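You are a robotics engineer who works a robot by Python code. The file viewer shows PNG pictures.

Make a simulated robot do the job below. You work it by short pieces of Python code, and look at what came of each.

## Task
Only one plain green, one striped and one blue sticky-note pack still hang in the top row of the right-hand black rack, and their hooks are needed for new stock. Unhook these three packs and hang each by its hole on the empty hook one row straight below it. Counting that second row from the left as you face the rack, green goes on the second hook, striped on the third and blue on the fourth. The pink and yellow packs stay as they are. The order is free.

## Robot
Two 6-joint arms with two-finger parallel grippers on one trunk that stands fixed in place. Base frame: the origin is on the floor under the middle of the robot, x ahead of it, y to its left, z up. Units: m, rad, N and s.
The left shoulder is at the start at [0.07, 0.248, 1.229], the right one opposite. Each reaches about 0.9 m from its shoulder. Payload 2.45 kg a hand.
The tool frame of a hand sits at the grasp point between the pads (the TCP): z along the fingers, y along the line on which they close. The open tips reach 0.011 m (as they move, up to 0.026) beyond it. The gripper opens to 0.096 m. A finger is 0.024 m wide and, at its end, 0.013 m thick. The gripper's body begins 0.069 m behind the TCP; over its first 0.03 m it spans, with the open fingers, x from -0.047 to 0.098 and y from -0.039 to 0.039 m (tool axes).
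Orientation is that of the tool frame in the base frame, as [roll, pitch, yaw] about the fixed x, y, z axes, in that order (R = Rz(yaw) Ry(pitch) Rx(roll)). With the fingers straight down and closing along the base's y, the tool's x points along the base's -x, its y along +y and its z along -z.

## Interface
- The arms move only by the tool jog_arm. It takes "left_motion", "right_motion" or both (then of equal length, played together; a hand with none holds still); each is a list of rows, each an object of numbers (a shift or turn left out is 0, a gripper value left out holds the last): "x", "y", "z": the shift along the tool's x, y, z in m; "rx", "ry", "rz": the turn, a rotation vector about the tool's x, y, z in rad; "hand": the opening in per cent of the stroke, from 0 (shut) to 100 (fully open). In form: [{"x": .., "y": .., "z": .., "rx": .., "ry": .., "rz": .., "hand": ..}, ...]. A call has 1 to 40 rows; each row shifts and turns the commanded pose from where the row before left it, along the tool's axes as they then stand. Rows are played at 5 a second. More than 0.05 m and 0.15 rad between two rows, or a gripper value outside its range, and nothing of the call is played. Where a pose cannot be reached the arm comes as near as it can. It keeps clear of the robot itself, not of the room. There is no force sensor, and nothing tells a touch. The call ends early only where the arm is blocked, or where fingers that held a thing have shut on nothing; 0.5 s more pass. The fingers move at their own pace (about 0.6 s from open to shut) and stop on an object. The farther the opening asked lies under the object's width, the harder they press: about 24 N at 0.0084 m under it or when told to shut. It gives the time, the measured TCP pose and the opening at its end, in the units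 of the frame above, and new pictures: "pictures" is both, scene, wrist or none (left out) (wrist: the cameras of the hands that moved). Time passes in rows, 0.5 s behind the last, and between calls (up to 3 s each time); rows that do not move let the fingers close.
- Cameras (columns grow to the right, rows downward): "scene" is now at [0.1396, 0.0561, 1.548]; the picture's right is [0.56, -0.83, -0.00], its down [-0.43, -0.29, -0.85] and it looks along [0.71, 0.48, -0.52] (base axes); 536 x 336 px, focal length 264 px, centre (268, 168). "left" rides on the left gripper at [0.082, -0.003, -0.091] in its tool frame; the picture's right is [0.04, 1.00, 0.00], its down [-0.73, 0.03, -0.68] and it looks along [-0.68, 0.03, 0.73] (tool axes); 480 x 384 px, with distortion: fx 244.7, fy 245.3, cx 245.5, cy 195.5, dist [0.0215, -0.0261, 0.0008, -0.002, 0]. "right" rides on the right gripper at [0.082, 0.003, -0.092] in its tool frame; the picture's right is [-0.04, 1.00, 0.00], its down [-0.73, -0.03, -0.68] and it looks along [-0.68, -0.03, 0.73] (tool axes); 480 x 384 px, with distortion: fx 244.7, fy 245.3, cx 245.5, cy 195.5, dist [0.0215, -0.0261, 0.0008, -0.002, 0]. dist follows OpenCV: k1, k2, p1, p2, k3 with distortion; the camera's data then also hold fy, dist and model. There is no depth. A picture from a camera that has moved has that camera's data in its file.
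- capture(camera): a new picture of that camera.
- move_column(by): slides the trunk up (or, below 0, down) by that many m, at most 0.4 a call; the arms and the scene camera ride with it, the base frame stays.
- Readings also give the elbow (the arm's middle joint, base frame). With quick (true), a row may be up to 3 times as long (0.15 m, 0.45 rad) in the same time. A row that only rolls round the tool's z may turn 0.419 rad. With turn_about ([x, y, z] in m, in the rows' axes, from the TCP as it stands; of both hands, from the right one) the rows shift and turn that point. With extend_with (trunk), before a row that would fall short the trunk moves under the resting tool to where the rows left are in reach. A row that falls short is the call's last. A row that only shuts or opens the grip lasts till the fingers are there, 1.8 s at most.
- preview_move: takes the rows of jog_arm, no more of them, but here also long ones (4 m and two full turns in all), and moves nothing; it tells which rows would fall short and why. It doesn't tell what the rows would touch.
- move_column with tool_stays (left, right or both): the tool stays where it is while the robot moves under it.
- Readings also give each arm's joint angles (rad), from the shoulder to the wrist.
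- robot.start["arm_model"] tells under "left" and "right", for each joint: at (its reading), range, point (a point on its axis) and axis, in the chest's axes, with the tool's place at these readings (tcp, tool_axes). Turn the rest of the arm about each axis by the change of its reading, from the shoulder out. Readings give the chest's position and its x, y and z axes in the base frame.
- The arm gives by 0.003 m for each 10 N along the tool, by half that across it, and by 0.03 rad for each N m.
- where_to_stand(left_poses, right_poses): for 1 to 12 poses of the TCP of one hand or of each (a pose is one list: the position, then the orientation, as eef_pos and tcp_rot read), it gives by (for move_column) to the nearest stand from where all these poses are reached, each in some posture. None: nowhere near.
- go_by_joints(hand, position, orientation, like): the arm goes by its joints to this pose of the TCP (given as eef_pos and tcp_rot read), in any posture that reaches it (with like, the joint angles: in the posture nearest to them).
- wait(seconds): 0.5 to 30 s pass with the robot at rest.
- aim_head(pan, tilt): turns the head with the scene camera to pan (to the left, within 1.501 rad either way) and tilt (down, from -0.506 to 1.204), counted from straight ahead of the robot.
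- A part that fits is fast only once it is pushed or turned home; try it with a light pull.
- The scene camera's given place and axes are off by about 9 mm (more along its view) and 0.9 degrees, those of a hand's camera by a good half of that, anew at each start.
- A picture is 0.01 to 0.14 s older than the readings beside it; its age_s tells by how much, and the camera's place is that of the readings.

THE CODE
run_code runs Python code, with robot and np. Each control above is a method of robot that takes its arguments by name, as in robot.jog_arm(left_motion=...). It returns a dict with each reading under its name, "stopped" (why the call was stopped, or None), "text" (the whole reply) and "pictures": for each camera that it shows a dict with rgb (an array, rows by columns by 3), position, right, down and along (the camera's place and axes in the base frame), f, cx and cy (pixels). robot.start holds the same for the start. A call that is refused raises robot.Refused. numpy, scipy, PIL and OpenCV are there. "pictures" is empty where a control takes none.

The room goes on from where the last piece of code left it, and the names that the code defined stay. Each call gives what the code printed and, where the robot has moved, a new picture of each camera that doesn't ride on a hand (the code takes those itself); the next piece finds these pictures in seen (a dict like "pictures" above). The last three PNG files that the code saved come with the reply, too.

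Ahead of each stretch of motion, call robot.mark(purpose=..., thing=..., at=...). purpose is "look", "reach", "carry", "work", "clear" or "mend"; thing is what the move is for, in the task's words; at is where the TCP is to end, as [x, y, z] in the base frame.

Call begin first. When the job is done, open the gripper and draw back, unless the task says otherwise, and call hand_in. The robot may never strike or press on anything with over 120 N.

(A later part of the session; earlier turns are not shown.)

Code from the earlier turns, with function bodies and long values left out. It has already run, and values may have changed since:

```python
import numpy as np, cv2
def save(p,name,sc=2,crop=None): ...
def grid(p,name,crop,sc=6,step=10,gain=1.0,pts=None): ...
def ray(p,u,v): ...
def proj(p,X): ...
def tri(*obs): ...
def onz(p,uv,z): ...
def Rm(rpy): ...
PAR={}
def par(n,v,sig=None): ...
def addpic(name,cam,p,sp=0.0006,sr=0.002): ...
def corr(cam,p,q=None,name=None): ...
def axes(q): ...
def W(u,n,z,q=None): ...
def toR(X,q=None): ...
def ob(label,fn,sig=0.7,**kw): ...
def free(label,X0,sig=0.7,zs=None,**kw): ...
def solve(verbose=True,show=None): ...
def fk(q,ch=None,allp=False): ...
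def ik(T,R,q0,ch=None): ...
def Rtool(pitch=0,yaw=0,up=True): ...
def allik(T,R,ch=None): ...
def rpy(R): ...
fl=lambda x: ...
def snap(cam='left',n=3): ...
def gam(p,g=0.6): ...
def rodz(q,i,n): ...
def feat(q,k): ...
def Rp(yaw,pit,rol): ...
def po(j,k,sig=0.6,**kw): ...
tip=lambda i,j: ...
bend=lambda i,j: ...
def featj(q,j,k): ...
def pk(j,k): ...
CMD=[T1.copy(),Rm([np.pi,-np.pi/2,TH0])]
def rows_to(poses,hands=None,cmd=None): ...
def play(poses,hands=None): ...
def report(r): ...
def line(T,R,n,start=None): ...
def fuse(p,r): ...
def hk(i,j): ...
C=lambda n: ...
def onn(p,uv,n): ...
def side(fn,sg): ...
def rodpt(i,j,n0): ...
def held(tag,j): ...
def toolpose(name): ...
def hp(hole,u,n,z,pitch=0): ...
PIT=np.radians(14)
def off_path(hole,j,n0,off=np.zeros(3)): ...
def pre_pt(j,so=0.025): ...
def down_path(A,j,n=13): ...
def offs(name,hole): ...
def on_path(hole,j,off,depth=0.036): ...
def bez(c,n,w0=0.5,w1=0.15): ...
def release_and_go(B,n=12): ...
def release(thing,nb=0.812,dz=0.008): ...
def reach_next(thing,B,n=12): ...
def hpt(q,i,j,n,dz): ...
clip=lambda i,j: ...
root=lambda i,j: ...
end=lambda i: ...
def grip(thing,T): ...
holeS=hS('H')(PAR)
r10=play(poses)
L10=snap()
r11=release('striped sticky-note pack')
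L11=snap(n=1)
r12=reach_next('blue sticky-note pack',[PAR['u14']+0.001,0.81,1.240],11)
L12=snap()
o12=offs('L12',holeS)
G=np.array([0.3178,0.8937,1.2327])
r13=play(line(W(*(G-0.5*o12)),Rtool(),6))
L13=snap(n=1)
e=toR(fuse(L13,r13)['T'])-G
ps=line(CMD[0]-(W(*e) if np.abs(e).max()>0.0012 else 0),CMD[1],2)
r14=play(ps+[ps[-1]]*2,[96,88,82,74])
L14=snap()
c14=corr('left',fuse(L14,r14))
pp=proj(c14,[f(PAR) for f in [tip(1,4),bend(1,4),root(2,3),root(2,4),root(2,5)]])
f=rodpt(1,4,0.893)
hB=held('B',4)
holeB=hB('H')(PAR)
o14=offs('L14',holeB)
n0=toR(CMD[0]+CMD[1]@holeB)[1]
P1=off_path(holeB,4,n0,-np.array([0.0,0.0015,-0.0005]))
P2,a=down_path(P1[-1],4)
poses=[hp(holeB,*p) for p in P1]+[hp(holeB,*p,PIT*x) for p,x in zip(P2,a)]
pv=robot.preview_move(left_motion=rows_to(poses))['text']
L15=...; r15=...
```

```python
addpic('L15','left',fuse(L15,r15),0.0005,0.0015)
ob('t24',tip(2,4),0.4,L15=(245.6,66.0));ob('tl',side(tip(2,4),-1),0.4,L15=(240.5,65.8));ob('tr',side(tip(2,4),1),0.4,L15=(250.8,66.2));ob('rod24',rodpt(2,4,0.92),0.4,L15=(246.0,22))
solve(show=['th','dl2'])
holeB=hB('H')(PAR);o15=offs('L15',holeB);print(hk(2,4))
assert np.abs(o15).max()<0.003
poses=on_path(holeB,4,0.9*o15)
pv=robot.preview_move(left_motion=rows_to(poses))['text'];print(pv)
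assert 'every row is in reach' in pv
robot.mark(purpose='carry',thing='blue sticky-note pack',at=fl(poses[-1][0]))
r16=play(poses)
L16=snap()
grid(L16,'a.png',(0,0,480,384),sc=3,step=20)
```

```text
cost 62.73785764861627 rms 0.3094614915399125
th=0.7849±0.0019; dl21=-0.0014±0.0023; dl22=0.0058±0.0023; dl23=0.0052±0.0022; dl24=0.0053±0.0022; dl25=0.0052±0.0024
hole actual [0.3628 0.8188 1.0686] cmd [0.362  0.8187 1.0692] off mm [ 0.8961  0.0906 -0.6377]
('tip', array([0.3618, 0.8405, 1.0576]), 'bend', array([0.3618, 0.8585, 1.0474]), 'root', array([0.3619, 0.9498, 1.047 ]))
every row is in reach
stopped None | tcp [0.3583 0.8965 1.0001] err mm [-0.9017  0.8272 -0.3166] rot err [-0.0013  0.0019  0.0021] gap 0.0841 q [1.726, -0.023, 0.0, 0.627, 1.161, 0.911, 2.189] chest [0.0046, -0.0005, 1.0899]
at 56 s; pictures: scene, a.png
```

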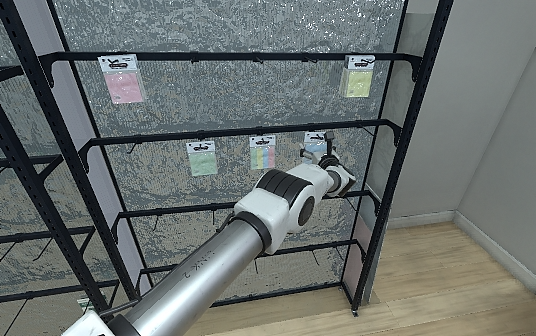

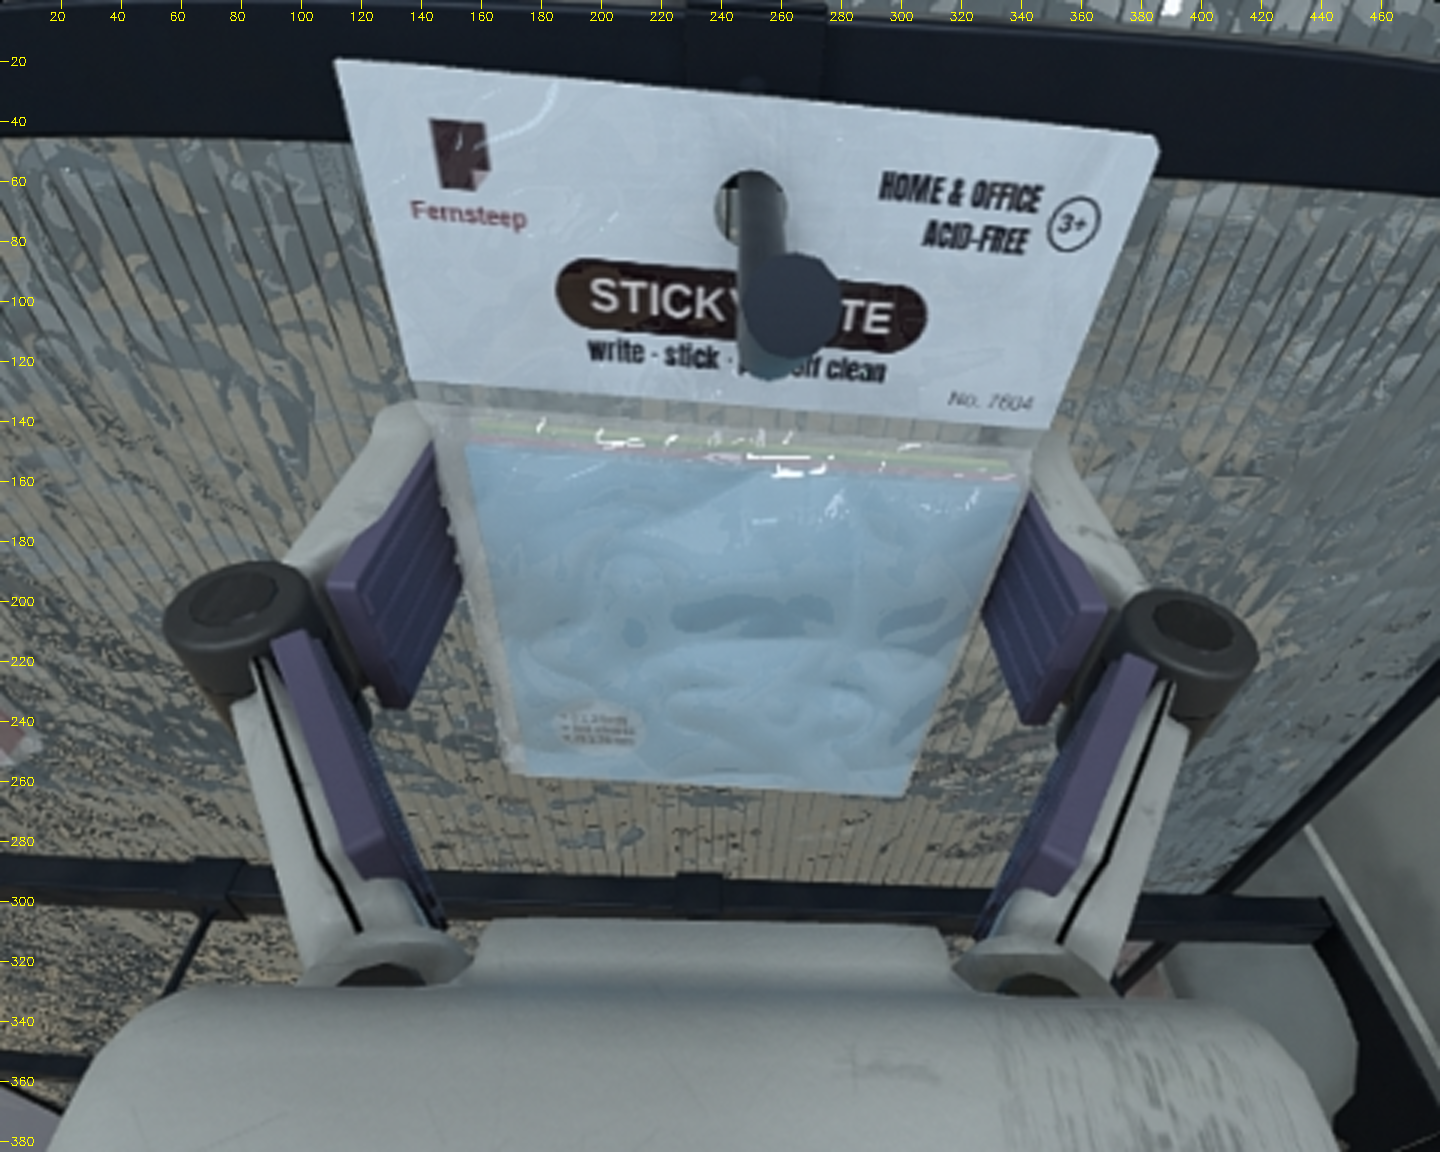

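```python
A=toR(CMD[0])
pts=[A+[0,-0.006,0],A+[0,-0.022,0],A+[0,-0.045,0.001]]
P,a=bez([pts[-1],pts[-1]+[0,-0.07,0.003],[0.31,0.72,1.02],[0.27,0.69,1.025]],7,0.8)
poses=[tuple(CMD)]*2+[(W(*p),Rtool()) for p in pts+list(P)];hands=[90,100]+[None]*10
pv=robot.preview_move(left_motion=rows_to(poses,hands))['text'];print(pv)
assert 'every row is in reach' in pv
robot.mark(purpose='clear',thing='blue sticky-note pack',at=fl(poses[-1][0]))
r17=play(poses,hands)
L17=snap();S17=snap('scene')
grid(gam(L17,.8),'a.png',(0,0,480,384),sc=3,step=20)
grid(gam(S17,.8),'b.png',(70,30,430,230),sc=4,step=20)
```

```text
every row is in reach
stopped None | tcp [0.2689 0.6881 1.0274] err mm [-1.1495 -1.9209  2.4   ] rot err [0.0007 0.0011 0.0036] gap 0.0956 q [2.271, -0.307, 0.0, 1.829, 1.117, 1.204, 2.866] chest [0.0038, -0.001, 1.0899]
at 58 s; pictures: scene, a.png, b.png
```

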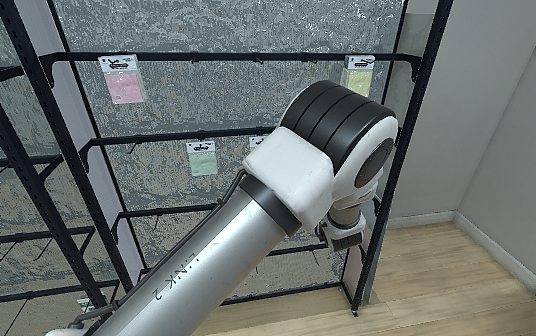

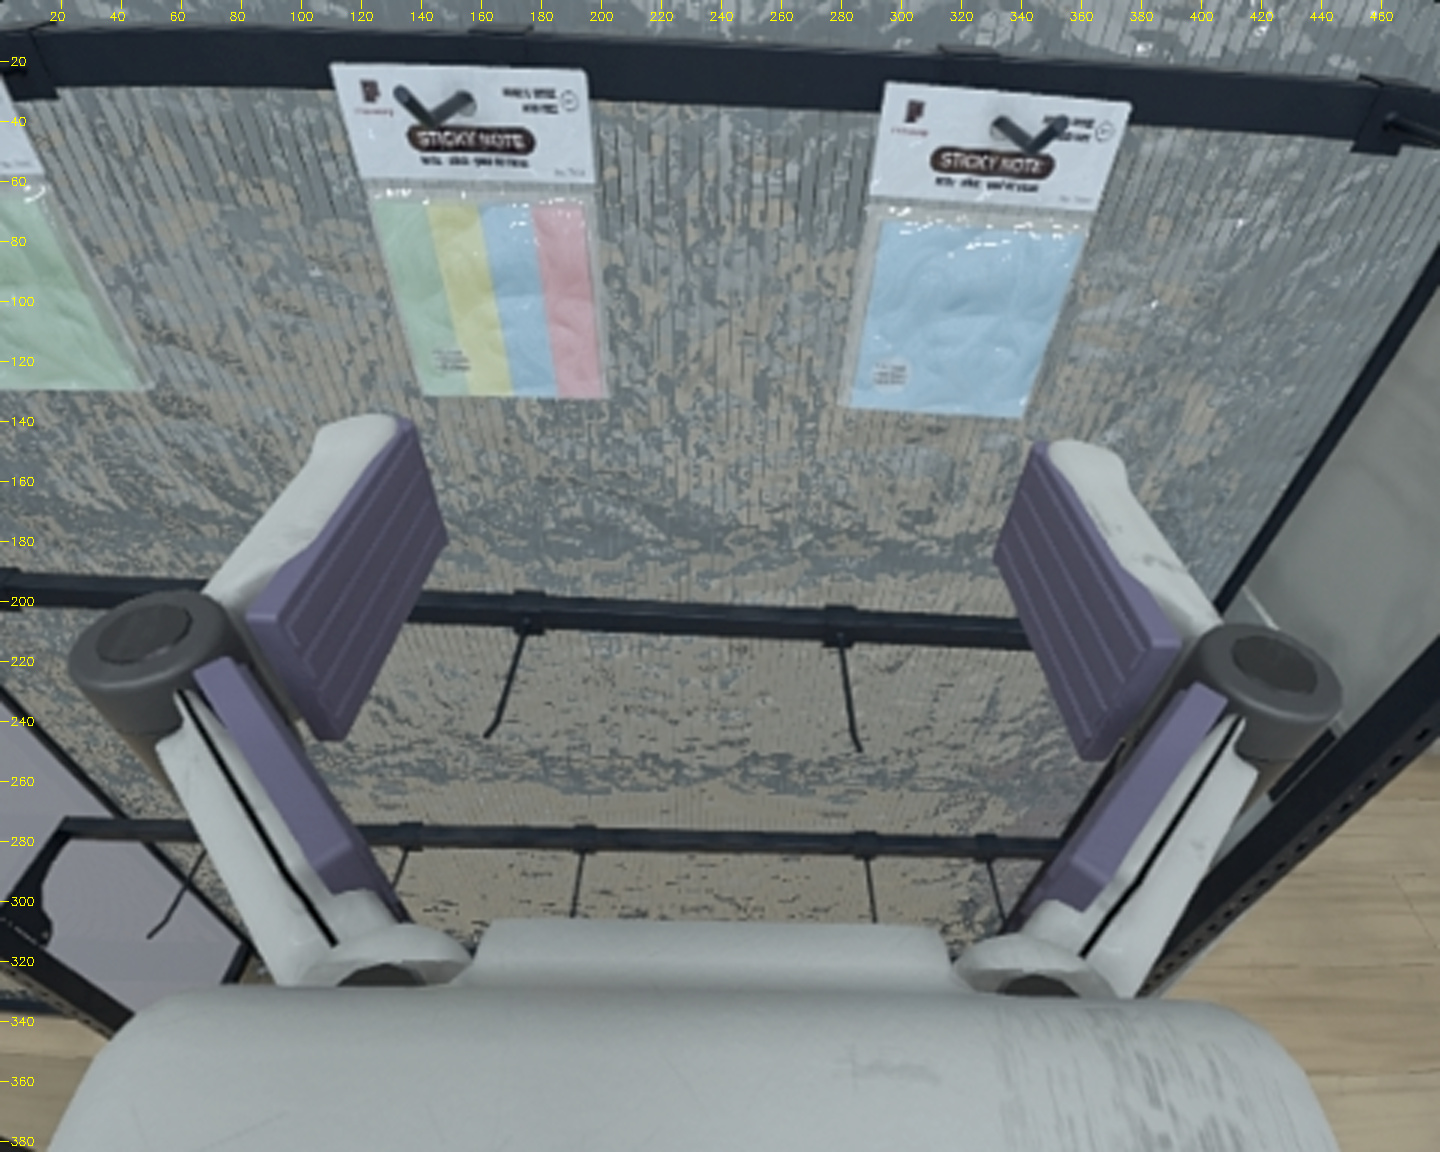

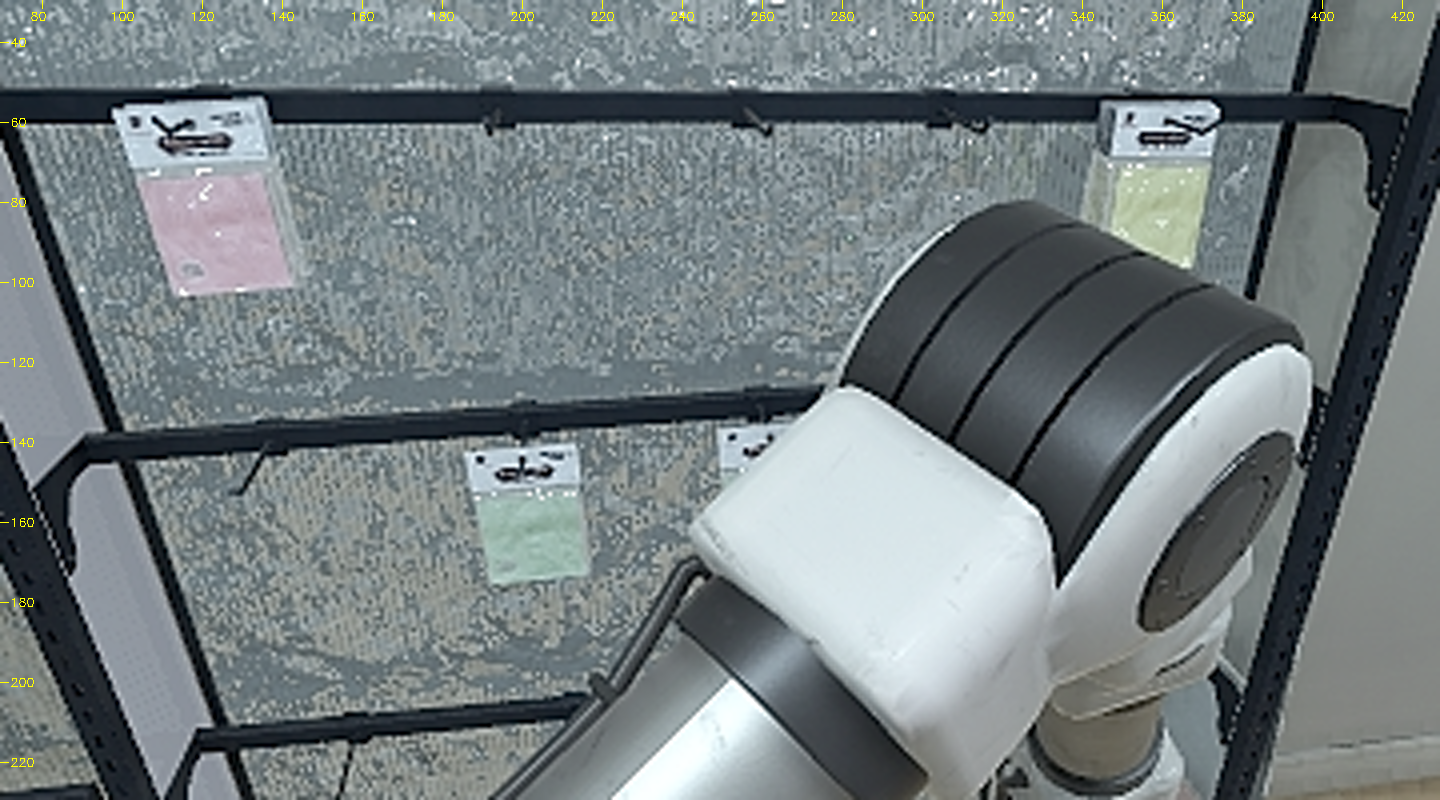

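Request:
hand_in()

```text
Handed in.
```

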